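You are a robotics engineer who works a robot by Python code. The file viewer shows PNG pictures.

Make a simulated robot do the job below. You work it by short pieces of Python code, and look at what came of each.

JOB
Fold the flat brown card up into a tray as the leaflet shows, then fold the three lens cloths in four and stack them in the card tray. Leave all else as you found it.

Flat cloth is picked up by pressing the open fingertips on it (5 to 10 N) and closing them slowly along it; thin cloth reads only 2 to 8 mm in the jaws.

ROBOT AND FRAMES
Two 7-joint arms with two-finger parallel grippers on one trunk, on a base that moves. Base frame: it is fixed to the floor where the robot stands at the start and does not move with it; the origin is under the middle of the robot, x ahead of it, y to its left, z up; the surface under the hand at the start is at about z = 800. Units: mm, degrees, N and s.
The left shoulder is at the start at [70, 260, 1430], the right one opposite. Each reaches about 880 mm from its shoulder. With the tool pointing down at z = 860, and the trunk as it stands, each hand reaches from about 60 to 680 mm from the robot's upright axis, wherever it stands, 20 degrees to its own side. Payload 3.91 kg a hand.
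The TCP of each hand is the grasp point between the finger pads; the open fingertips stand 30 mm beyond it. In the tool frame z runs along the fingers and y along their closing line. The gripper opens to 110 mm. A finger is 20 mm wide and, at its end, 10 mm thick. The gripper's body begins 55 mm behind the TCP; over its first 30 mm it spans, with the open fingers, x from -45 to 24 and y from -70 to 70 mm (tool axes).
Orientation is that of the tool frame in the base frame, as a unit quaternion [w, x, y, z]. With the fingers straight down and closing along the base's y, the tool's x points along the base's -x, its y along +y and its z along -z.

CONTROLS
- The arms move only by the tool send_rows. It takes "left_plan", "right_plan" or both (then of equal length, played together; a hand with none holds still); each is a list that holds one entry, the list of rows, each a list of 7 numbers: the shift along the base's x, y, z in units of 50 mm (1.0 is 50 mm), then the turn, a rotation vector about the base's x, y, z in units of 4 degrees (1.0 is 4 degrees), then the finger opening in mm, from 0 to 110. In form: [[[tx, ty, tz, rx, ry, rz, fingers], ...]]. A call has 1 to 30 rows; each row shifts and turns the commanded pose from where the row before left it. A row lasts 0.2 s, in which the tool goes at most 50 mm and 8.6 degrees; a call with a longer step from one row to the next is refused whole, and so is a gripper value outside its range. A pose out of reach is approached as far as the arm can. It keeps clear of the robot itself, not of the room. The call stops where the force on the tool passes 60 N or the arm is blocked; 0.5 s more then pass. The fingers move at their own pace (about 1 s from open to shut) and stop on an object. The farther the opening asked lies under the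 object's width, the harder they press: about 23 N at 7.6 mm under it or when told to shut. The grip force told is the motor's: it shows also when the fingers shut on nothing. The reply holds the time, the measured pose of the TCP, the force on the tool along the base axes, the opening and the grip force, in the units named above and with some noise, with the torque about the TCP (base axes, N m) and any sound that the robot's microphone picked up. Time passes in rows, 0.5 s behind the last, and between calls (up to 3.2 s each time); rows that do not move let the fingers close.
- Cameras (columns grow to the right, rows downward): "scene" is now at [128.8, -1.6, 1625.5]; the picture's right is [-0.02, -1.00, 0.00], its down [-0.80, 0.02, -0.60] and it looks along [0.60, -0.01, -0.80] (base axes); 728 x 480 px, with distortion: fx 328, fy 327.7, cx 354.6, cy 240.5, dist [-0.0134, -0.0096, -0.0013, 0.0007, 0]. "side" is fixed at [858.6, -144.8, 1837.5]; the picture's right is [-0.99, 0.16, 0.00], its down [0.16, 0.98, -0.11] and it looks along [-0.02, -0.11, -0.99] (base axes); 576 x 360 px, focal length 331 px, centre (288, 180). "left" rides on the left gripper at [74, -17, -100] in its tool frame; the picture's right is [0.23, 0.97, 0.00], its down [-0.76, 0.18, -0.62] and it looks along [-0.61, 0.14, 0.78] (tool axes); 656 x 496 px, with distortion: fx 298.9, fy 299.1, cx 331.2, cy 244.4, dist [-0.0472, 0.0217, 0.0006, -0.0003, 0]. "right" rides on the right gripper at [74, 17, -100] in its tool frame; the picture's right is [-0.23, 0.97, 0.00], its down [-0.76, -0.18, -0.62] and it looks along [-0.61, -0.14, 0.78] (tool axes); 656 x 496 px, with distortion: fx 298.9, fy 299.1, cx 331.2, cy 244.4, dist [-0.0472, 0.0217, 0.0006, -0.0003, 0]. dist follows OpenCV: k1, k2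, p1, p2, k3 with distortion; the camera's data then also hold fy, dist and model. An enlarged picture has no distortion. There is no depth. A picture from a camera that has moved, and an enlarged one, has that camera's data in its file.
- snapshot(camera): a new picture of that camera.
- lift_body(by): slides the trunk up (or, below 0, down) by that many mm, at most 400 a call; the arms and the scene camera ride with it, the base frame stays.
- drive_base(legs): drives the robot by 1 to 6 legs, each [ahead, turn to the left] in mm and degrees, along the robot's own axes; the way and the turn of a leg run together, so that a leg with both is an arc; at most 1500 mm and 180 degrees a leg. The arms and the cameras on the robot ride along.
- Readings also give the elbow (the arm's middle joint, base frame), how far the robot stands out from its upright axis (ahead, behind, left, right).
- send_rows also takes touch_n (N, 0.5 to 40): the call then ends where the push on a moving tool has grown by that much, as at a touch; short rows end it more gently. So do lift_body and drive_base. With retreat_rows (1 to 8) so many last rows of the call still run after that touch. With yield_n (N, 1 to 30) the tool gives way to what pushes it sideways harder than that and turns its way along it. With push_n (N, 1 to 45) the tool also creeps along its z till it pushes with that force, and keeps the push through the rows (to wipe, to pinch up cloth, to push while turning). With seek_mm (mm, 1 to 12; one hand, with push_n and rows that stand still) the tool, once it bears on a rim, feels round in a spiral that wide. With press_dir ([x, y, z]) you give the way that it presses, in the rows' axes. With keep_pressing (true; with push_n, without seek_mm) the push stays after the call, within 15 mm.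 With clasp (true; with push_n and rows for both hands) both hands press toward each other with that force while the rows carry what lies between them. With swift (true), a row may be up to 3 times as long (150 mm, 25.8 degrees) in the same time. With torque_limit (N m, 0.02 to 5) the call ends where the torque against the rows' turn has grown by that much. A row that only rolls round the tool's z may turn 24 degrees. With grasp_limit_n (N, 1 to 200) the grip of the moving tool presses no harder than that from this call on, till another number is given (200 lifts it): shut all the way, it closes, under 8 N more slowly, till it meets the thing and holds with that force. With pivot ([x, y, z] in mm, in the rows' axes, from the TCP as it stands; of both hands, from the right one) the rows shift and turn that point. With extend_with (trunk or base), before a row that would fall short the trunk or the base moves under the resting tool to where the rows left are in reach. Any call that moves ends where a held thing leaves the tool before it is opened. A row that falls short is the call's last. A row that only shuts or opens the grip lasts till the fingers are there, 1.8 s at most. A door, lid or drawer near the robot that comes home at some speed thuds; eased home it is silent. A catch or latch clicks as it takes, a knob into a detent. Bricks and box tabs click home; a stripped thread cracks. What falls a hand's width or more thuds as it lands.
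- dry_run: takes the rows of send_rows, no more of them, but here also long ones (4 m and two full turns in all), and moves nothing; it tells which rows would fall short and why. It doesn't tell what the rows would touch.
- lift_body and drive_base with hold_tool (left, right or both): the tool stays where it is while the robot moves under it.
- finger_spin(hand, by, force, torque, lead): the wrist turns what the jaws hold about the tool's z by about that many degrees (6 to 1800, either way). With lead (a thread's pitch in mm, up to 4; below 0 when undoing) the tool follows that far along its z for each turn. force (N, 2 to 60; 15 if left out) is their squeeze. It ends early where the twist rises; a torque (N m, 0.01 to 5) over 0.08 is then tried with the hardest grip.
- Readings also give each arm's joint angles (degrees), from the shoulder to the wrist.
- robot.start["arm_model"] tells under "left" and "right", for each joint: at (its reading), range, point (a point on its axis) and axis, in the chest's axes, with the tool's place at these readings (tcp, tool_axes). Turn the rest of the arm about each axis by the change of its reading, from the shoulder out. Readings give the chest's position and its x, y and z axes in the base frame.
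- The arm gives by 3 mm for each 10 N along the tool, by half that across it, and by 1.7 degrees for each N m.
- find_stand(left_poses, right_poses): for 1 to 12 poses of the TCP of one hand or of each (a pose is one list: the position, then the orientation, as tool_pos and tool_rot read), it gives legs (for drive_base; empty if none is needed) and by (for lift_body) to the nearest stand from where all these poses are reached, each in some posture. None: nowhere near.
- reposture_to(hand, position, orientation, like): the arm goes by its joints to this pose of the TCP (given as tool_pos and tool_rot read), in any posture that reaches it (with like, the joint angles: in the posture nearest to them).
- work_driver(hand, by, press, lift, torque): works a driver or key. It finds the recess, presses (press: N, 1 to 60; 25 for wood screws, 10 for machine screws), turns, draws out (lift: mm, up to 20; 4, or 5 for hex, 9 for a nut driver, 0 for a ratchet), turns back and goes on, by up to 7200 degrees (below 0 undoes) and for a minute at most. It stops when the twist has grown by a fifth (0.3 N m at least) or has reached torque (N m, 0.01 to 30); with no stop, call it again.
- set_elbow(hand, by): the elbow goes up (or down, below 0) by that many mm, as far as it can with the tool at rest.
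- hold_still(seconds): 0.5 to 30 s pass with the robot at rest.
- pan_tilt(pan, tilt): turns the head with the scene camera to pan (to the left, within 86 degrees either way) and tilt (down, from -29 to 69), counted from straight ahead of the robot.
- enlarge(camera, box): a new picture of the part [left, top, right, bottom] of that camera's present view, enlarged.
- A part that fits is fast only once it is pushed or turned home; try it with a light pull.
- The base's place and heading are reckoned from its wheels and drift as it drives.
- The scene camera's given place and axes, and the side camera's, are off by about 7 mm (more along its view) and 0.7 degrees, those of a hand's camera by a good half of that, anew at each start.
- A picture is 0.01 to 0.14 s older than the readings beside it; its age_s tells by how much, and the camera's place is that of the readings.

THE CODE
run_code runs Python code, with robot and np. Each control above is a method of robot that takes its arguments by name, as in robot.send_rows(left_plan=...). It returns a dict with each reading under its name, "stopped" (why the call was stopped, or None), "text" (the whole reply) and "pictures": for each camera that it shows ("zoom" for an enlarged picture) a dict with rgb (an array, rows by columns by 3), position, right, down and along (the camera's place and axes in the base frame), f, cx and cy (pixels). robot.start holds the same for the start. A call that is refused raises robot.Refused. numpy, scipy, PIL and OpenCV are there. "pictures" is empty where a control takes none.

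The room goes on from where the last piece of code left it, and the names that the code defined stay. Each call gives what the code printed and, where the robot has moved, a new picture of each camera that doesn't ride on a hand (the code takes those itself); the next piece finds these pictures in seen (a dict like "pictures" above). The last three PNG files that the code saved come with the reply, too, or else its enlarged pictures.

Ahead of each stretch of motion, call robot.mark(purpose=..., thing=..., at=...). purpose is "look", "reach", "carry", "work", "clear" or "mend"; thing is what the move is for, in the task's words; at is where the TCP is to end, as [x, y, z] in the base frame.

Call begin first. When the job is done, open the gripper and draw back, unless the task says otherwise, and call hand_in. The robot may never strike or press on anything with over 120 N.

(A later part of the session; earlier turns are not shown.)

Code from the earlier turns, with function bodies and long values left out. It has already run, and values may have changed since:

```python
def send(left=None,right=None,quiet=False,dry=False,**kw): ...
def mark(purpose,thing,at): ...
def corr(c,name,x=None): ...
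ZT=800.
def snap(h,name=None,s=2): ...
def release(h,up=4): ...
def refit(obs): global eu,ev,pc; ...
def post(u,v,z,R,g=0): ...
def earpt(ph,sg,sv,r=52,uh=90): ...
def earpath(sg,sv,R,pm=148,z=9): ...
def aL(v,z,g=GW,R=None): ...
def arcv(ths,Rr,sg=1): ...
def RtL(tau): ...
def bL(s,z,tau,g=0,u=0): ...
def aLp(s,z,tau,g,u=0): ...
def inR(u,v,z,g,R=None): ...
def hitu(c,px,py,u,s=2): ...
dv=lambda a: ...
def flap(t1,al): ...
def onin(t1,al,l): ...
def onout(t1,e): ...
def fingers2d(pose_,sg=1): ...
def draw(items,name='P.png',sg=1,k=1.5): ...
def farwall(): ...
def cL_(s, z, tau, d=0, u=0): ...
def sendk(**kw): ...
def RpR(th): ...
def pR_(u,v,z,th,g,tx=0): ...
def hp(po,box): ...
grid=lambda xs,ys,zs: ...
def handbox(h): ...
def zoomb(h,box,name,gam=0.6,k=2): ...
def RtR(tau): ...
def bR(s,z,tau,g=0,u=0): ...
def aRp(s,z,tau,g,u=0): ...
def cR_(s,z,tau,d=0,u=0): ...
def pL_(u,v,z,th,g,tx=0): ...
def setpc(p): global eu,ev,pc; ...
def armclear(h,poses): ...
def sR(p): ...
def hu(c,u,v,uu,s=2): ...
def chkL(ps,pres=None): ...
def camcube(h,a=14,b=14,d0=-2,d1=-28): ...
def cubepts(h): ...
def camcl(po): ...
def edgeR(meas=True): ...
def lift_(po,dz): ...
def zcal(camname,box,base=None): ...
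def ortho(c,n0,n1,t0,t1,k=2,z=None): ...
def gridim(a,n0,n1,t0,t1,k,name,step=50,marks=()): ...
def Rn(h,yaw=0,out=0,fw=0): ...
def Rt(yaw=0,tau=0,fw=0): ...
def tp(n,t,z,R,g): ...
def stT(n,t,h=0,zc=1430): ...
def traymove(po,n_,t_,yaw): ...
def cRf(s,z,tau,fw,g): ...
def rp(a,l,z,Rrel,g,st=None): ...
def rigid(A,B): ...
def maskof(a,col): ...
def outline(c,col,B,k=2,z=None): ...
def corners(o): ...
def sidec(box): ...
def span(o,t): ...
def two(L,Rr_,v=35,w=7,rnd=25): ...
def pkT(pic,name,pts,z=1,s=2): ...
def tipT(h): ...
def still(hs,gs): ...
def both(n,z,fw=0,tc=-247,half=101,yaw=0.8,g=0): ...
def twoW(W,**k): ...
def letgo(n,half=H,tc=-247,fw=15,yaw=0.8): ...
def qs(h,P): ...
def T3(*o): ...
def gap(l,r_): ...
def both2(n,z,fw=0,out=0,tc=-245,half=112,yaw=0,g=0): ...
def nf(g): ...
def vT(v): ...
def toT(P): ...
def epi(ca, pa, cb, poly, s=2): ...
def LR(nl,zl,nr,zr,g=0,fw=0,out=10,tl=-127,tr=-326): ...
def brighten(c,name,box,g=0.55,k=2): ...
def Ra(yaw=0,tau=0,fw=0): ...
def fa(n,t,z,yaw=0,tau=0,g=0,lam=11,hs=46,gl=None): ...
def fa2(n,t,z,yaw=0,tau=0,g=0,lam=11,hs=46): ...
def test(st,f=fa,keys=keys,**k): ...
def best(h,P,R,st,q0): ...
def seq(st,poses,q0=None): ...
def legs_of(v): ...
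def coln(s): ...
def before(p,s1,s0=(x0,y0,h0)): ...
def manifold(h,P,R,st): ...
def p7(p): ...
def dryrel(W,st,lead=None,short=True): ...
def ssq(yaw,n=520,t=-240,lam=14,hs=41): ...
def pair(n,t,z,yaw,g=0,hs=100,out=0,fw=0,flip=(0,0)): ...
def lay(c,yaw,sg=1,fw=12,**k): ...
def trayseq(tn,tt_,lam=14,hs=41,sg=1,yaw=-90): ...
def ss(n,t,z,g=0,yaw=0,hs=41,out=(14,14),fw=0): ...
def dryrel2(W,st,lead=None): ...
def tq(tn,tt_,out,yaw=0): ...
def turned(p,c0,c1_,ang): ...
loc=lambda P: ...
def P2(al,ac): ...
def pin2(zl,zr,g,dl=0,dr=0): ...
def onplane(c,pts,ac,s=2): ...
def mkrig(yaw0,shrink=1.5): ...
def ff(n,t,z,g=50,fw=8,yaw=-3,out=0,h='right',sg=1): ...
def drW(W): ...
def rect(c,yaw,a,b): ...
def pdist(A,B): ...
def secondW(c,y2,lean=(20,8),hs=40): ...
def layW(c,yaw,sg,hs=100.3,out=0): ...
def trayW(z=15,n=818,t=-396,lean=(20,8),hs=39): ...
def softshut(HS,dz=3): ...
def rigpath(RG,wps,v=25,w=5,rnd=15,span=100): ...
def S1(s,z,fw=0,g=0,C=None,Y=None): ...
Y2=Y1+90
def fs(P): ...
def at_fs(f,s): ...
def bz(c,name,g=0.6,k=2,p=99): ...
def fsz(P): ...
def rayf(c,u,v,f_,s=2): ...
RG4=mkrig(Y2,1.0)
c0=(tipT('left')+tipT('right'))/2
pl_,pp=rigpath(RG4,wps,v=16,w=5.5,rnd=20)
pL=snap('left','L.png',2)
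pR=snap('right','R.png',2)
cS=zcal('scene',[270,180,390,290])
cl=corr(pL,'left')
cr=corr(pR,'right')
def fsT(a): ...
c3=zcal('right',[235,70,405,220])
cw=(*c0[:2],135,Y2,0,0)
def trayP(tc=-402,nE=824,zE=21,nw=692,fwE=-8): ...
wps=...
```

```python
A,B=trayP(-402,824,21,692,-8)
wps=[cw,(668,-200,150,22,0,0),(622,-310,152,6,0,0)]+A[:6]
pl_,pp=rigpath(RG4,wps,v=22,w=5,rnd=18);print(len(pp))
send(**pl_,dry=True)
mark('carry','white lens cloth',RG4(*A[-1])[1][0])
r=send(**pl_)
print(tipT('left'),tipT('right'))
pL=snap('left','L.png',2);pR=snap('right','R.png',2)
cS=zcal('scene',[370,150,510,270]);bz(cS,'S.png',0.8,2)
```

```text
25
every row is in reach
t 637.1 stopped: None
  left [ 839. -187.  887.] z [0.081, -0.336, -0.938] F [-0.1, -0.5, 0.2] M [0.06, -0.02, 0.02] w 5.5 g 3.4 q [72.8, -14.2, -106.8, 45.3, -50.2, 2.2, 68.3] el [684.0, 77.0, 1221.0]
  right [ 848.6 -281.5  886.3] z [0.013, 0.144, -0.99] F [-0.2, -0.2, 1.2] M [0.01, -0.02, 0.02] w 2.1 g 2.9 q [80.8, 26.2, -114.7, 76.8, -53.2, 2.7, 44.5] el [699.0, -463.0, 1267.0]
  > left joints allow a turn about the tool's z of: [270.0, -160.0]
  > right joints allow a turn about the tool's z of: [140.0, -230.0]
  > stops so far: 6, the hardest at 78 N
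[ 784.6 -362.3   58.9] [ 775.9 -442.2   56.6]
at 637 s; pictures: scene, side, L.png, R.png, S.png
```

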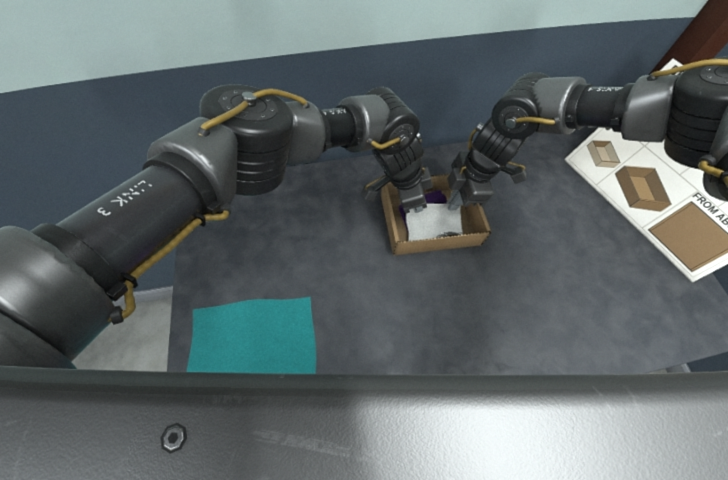

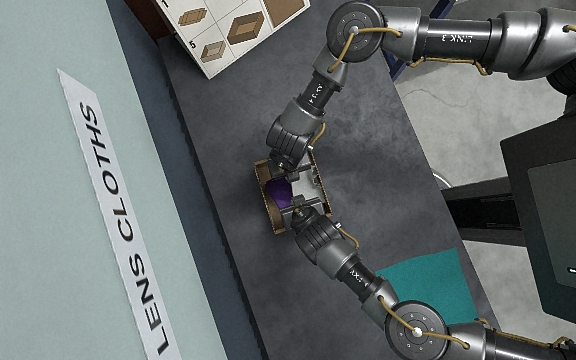

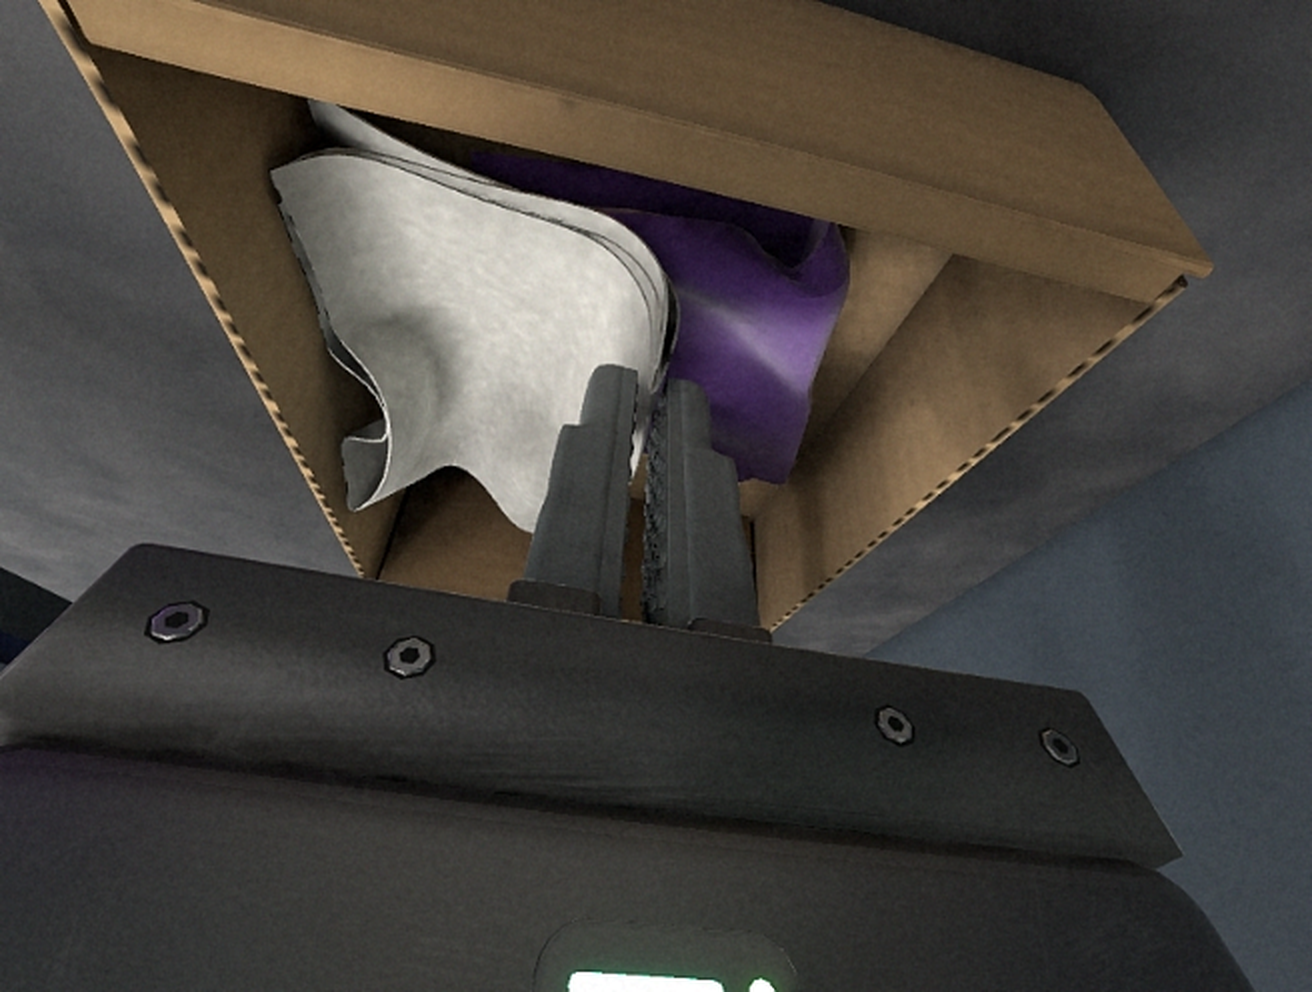

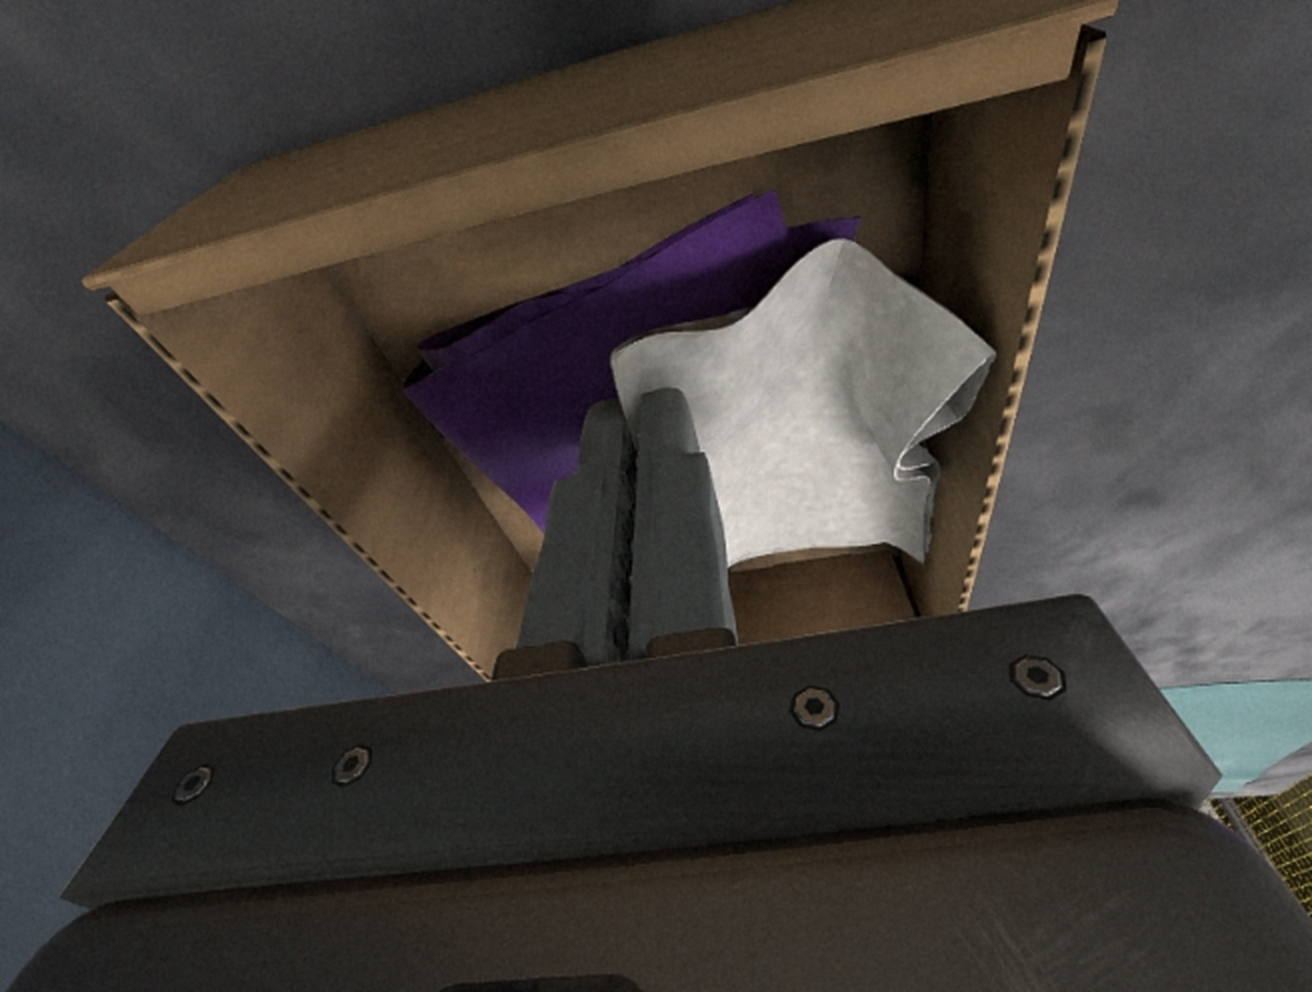

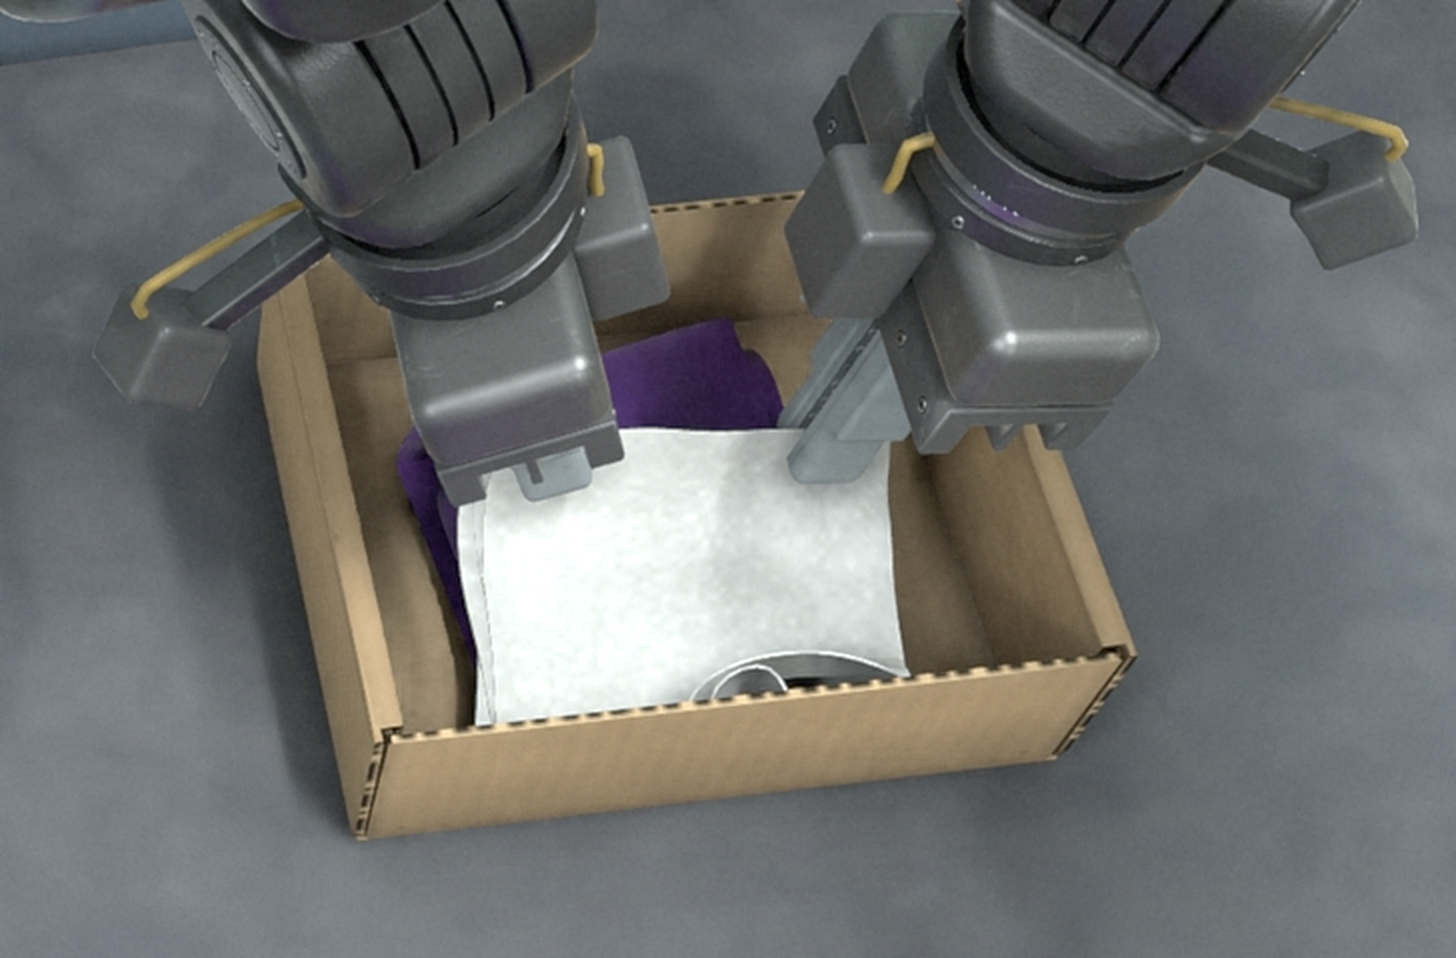

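```python
wps=[A[5],(806,-402,36,-3,-5,0),A[-1]]
pl_,pp=rigpath(RG4,wps,v=11,w=4,rnd=10);print(len(pp))
send(**pl_,dry=True)
r=send(**pl_)
print(tipT('left'),tipT('right'))
pL=snap('left','L.png',2);pR=snap('right','R.png',2)
def trayview(name='D.png',z=12):
    c=sidec([255,150,345,240]);a=ortho(c,670,880,-520,-280,4,ZT+z);a=((a/255.)**0.7*255).astype('u1');gridim(a,670,880,-520,-280,4,name,20);return c
cD2=trayview()
```

```text
7
every row is in reach
t 639.0 stopped: None
  left [ 878.4 -178.9  850.6] z [0.177, -0.322, -0.93] F [-0.5, -0.4, 0.4] M [0.03, -0.07, 0.01] w 5.7 g 3.9 q [68.8, -20.9, -116.8, 26.3, -42.2, 9.8, 62.7] el [659.0, 38.0, 1197.0]
  right [ 889.  -273.3  849. ] z [0.116, 0.16, -0.98] F [-0.3, -0.4, 1.1] M [0.05, 0.0, 0.03] w 2.1 g 3.0 q [76.4, 22.1, -115.3, 65.7, -46.0, 1.5, 38.7] el [701.0, -437.0, 1237.0]
  > left joints allow a turn about the tool's z of: [260.0, -40.0]
  > right joints allow a turn about the tool's z of: [350.0, -230.0]
  > stops so far: 6, the hardest at 78 N
[ 827.7 -362.4   22.7] [ 820.3 -442.5   19.6]
at 639 s; pictures: scene, side, L.png, R.png, D.png
```

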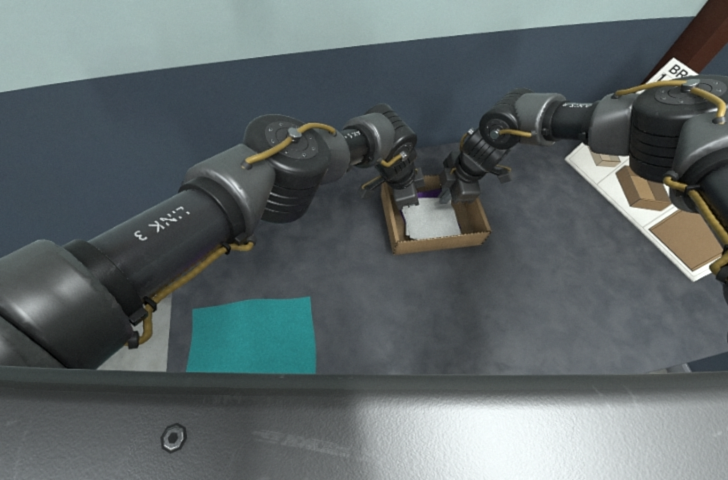

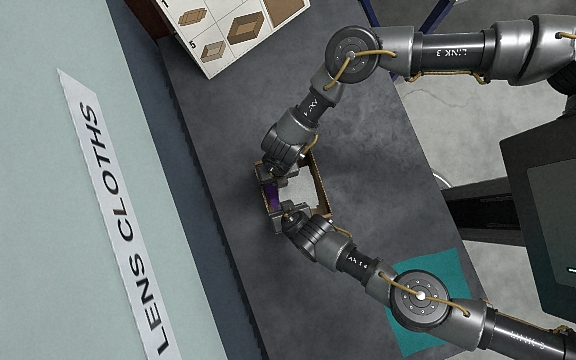

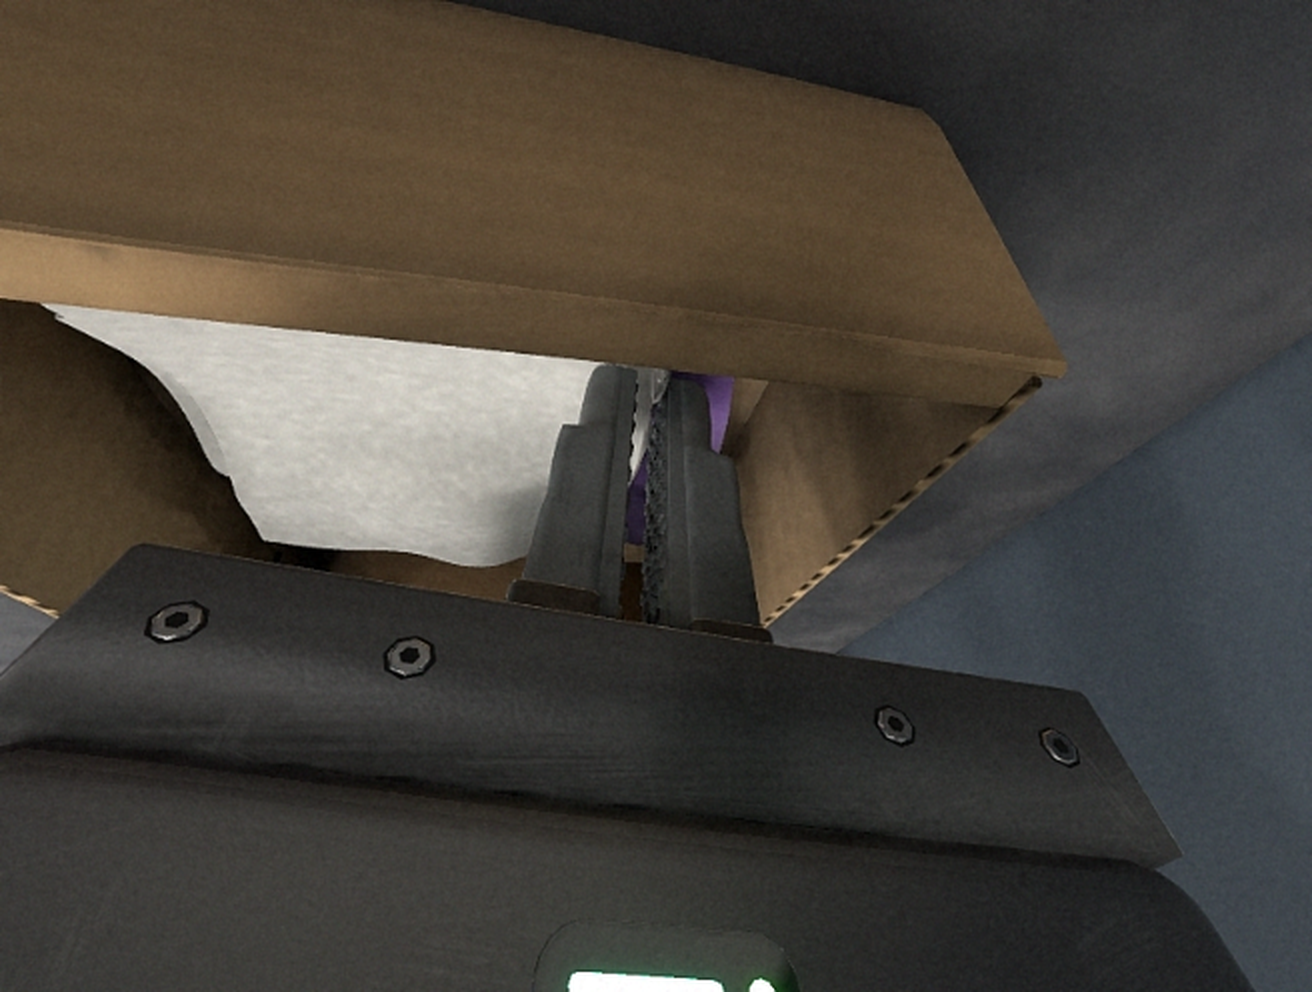

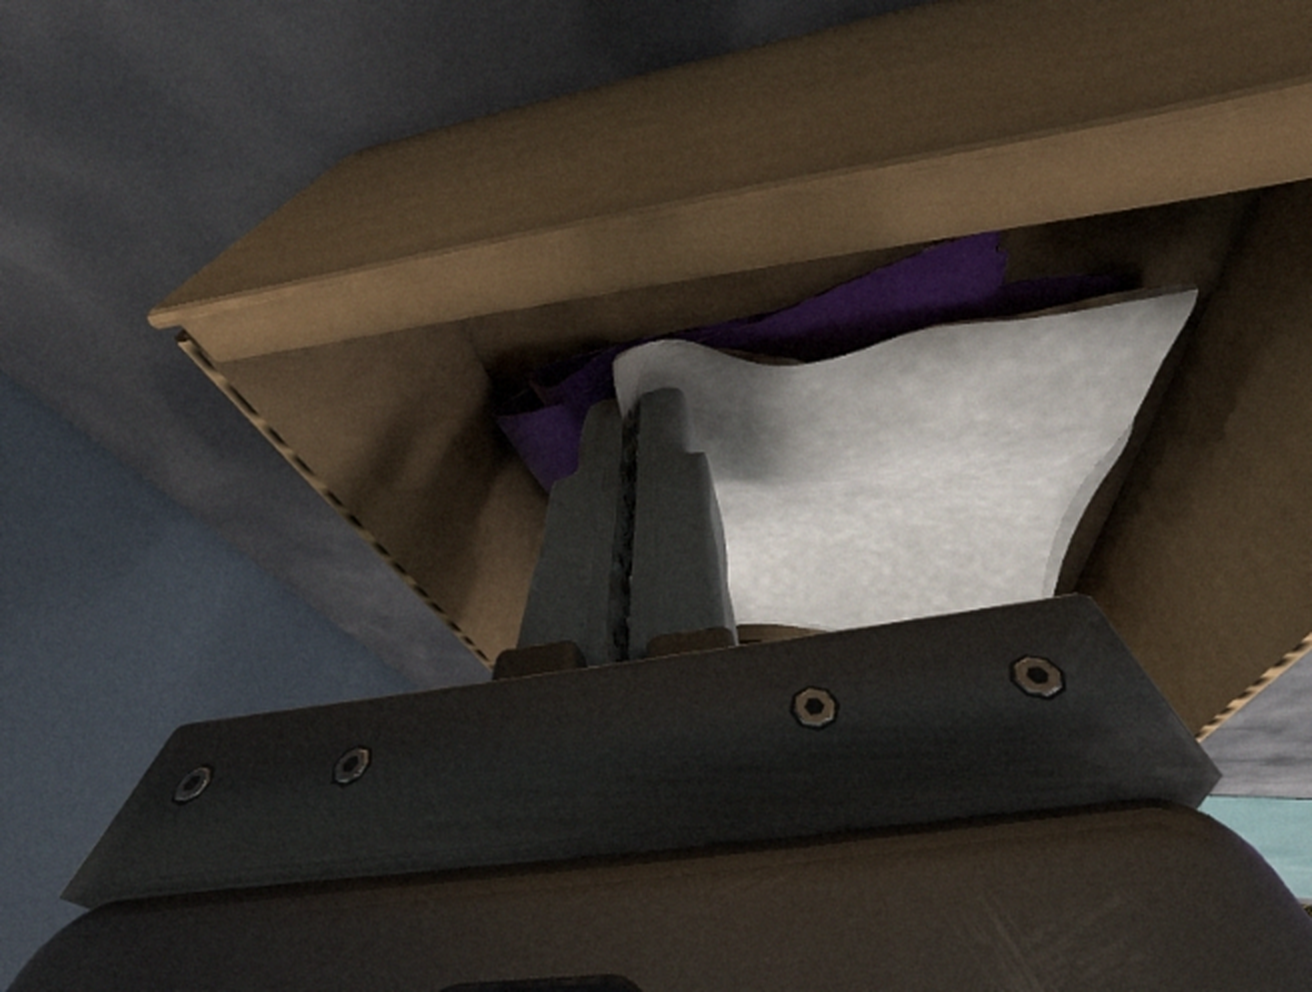

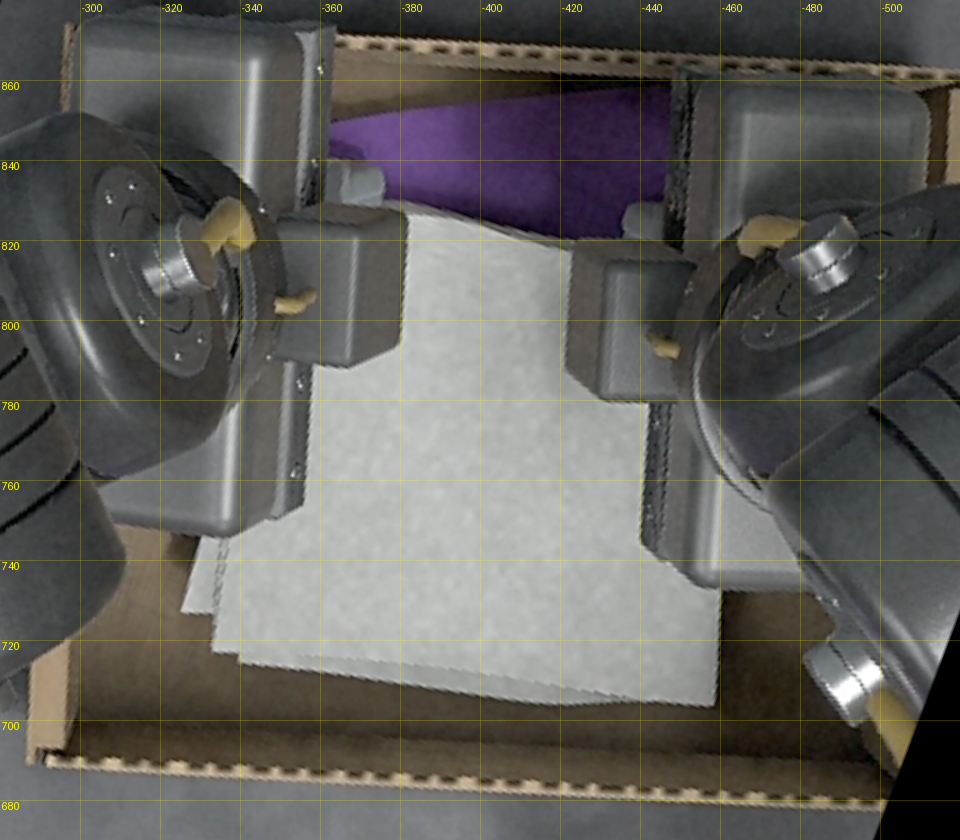

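```python
rel=[RG4(*p) for p in B]
send(left=[w[0] for w in rel],right=[w[1] for w in rel],dry=True)
mark('clear','white lens cloth',rel[-1][1][0])
r=send(left=[w[0] for w in rel],right=[w[1] for w in rel])
pL=snap('left','L.png',2);pR=snap('right','R.png',2);cD2=trayview()
```

```text
every row is in reach
t 641.5 stopped: None
  left [ 882.  -178.2  917.1] z [0.181, -0.314, -0.932] F [-0.5, -0.3, -0.2] M [0.04, -0.07, 0.02] w 29.8 g 0.0 q [79.3, -15.3, -115.9, 45.2, -44.9, 6.5, 73.4] el [692.0, 72.0, 1254.0]
  right [ 892.7 -272.6  916.5] z [0.116, 0.16, -0.98] F [-0.2, -0.3, 1.3] M [0.01, -0.01, 0.02] w 30.0 g 0.0 q [84.1, 24.9, -114.5, 74.2, -51.2, 2.3, 43.4] el [706.0, -454.0, 1285.0]
  > left joints allow a turn about the tool's z of: [270.0, -170.0]
  > right joints allow a turn about the tool's z of: [150.0, -230.0]
  > stops so far: 6, the hardest at 78 N
at 642 s; pictures: scene, side, L.png, R.png, D.png
```

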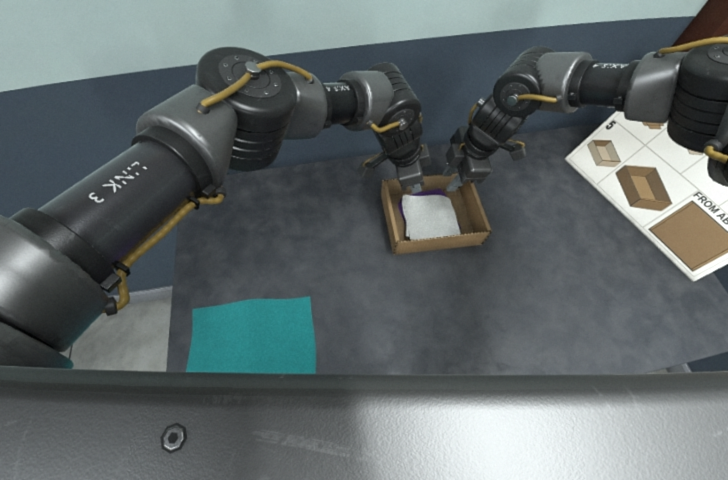

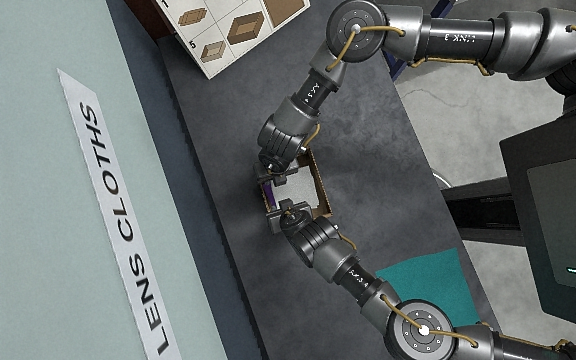

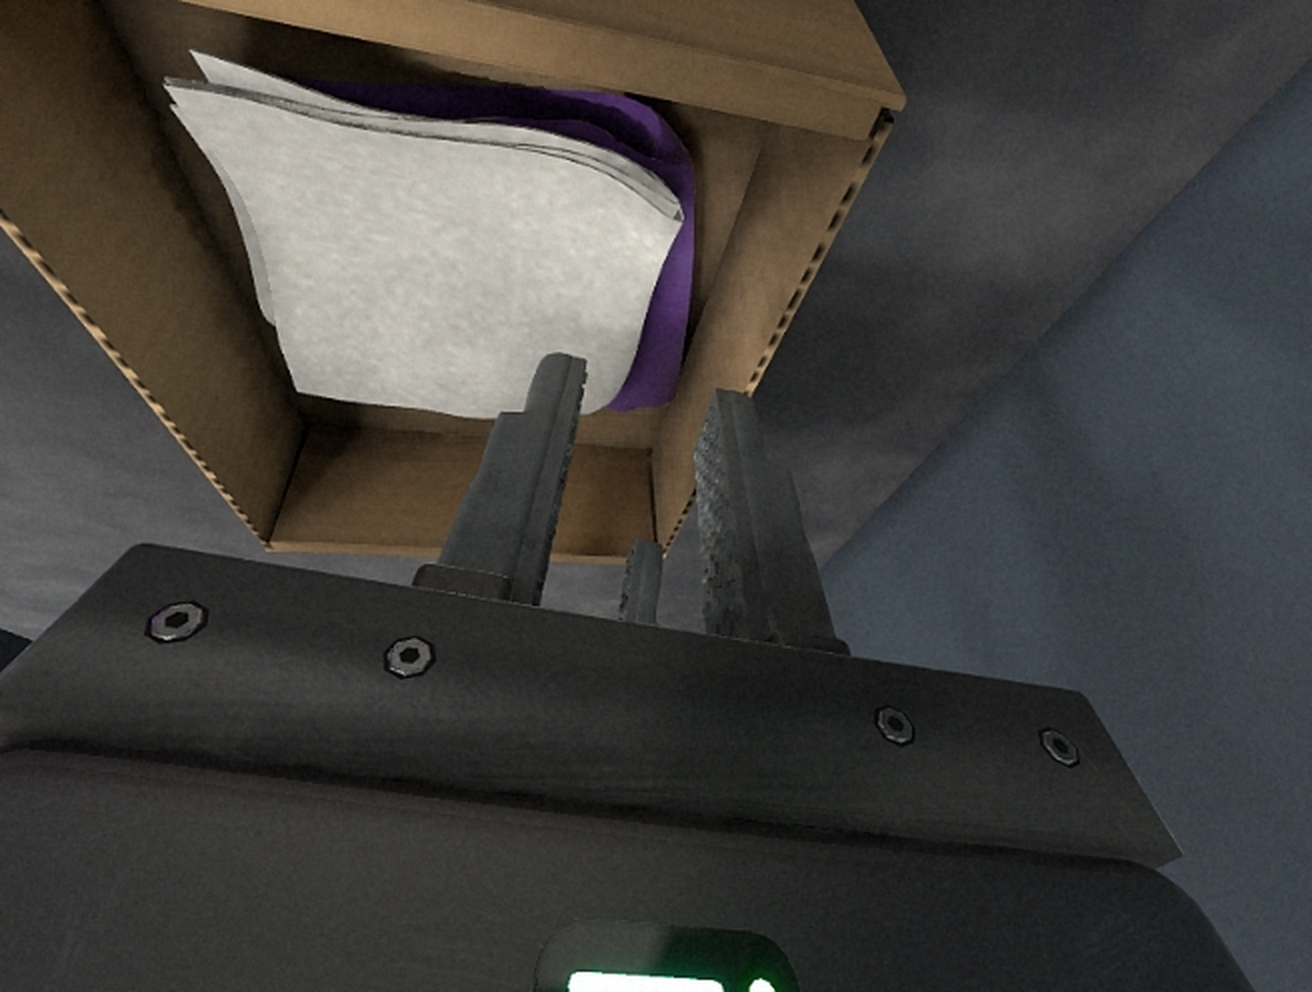

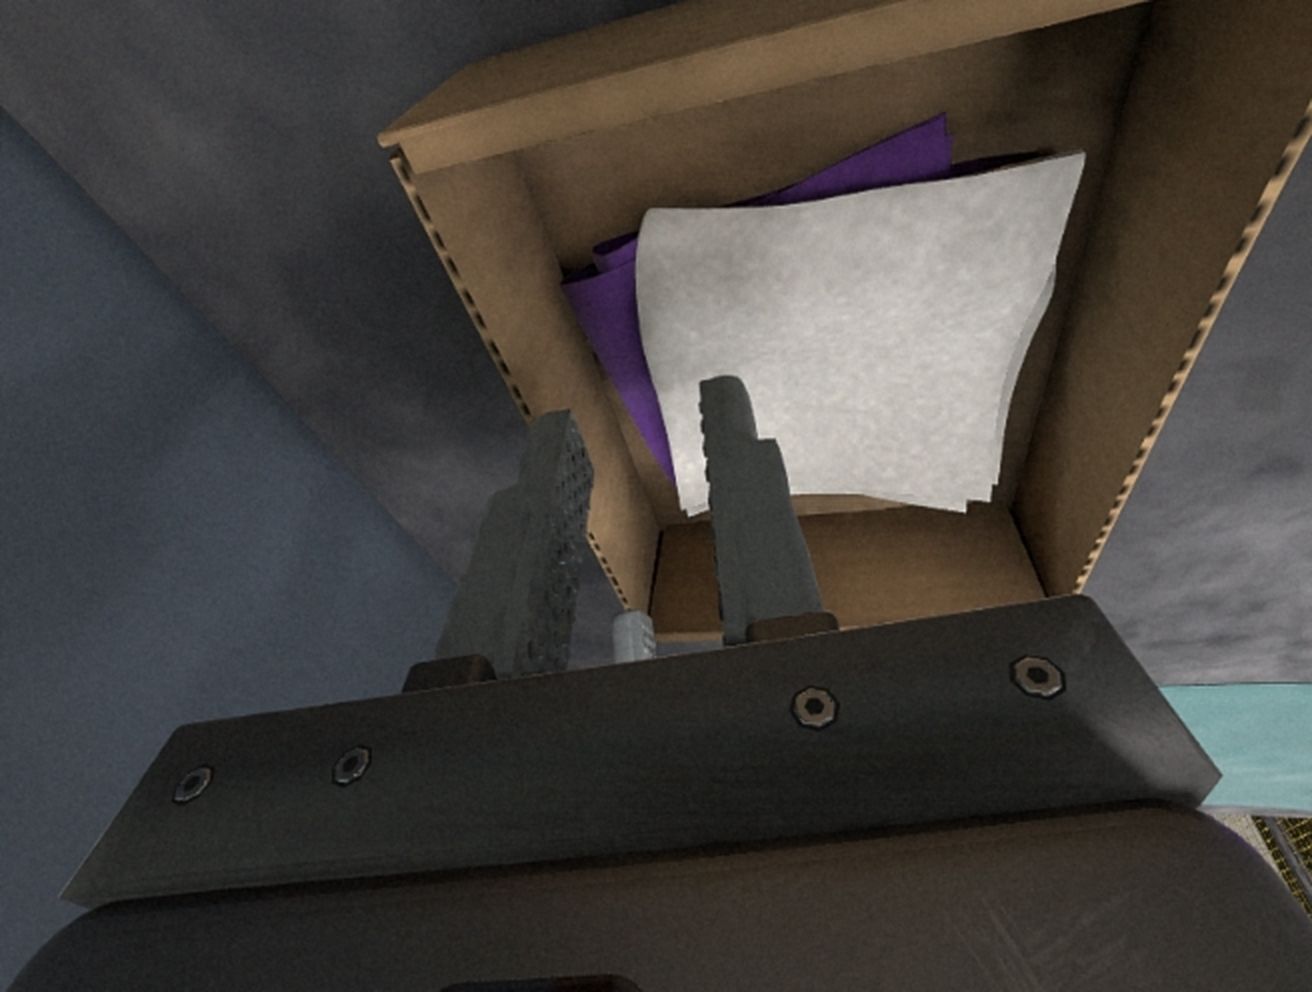

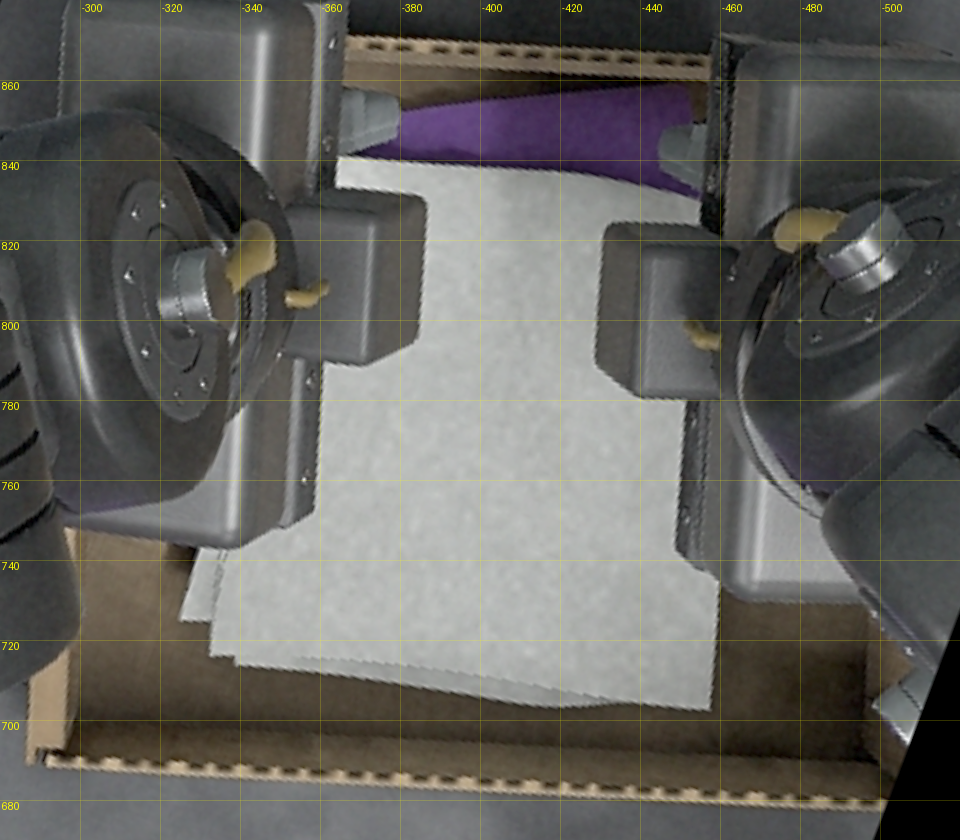

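```python
c3=zcal('right',[400,30,570,130]);bz(c3,'R.png',0.5,2,90)
a=ortho(c3,680,790,-500,-420,8,ZT+6);a=((a/255.)**0.45*255).astype('u1');gridim(a,680,790,-500,-420,8,'D.png',10)
c4=zcal('left',[60,10,360,130]);bz(c4,'L.png',0.5,2,95)
```

```text
at 642 s; pictures: R.png, D.png, L.png
```

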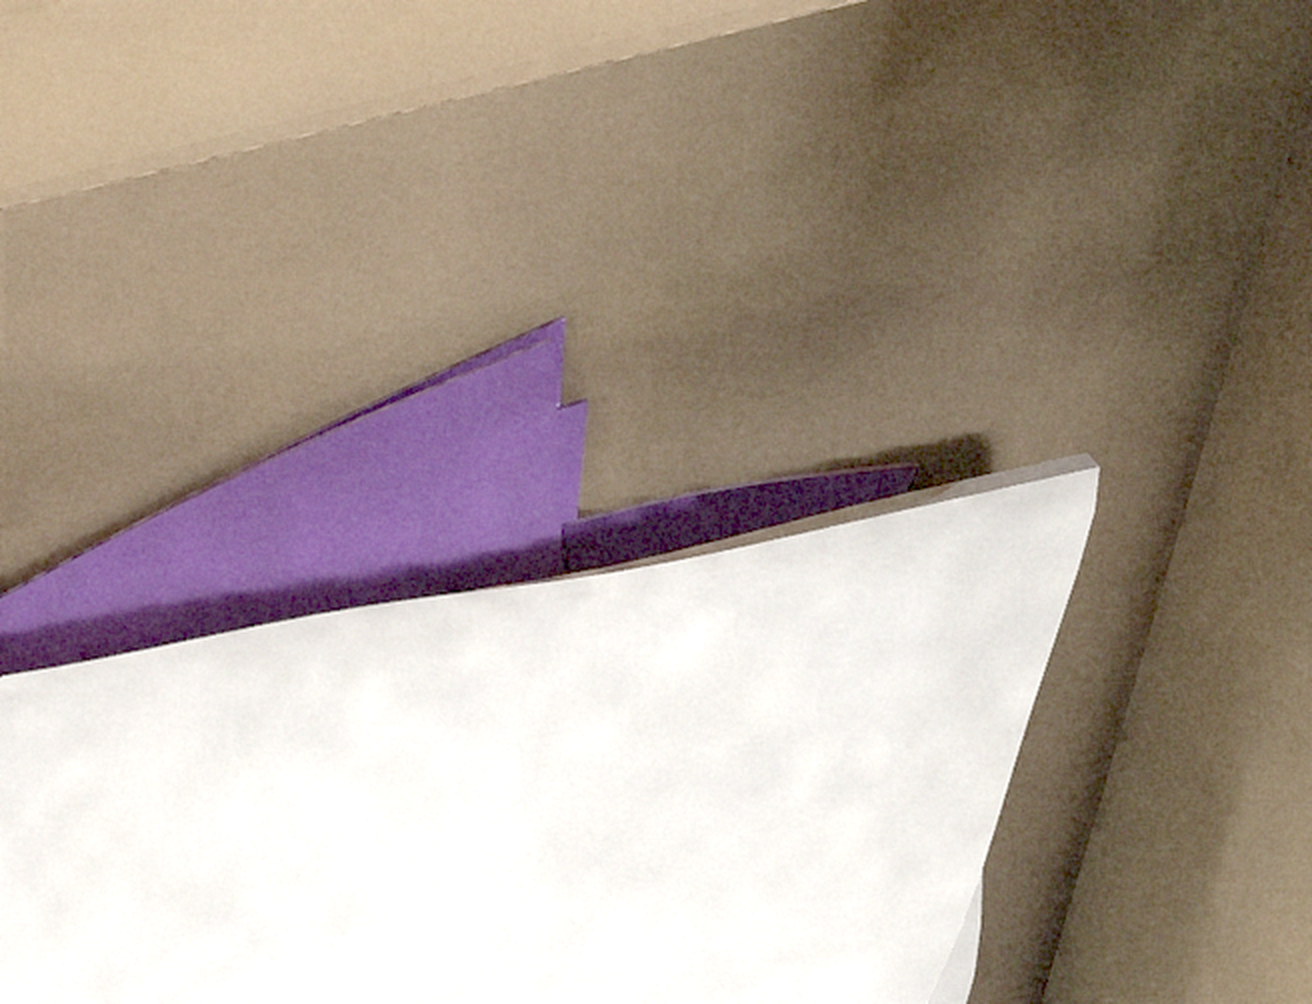

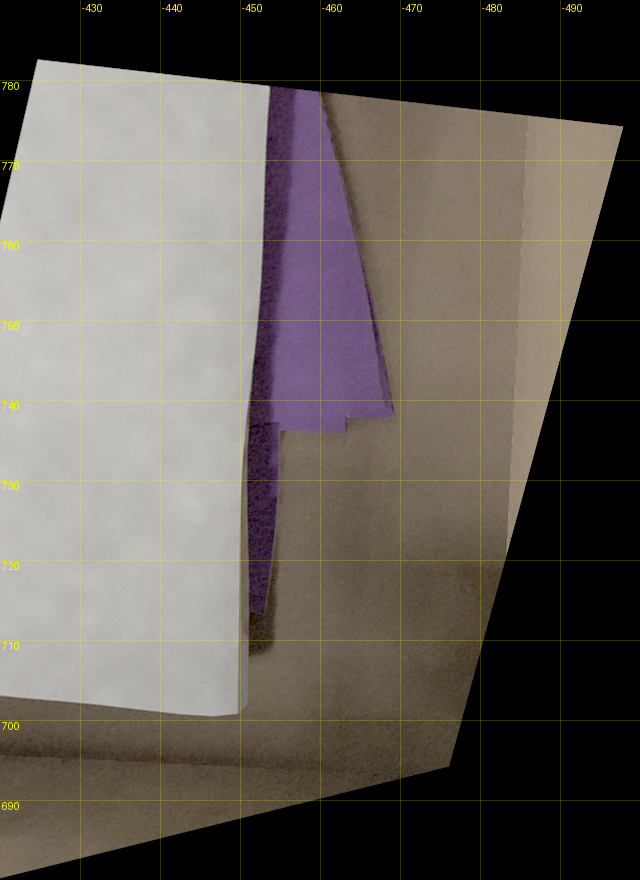

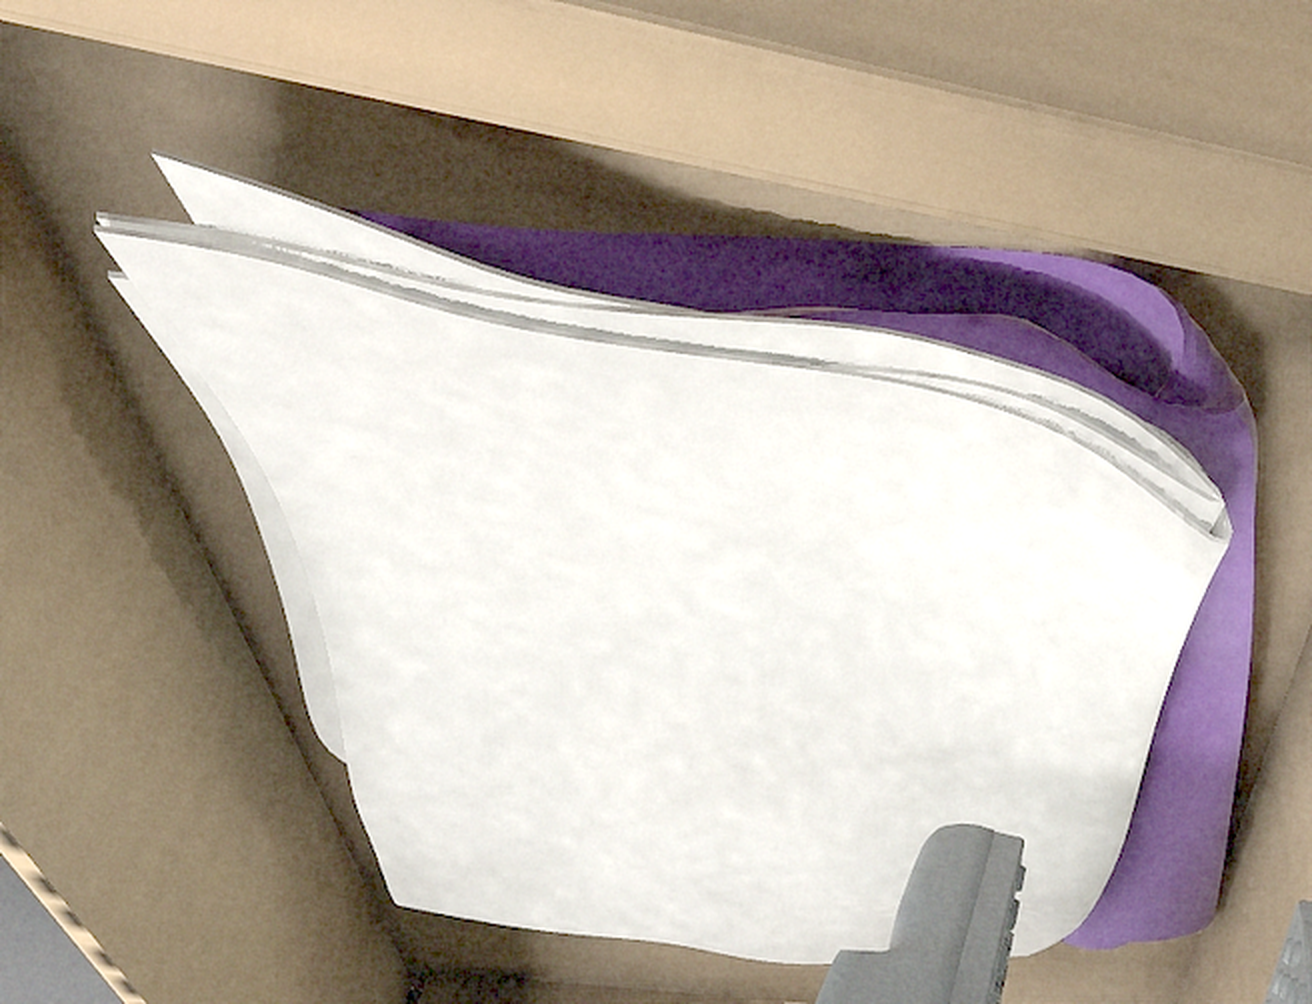

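```python
c3=zcal('right',[460,90,580,270]);bz(c3,'R.png',1.6,2,99.5)
c4=zcal('left',[90,70,190,210]);bz(c4,'L.png',1.6,2,99.5)
cD2=sidec([292,160,332,220]);a=ortho(cD2,690,760,-475,-315,8,ZT+12);a=((a/a.max())**1.8*255).astype('u1');gridim(a,690,760,-475,-315,8,'D.png',20)
```

```text
at 642 s; pictures: R.png, L.png, D.png
```

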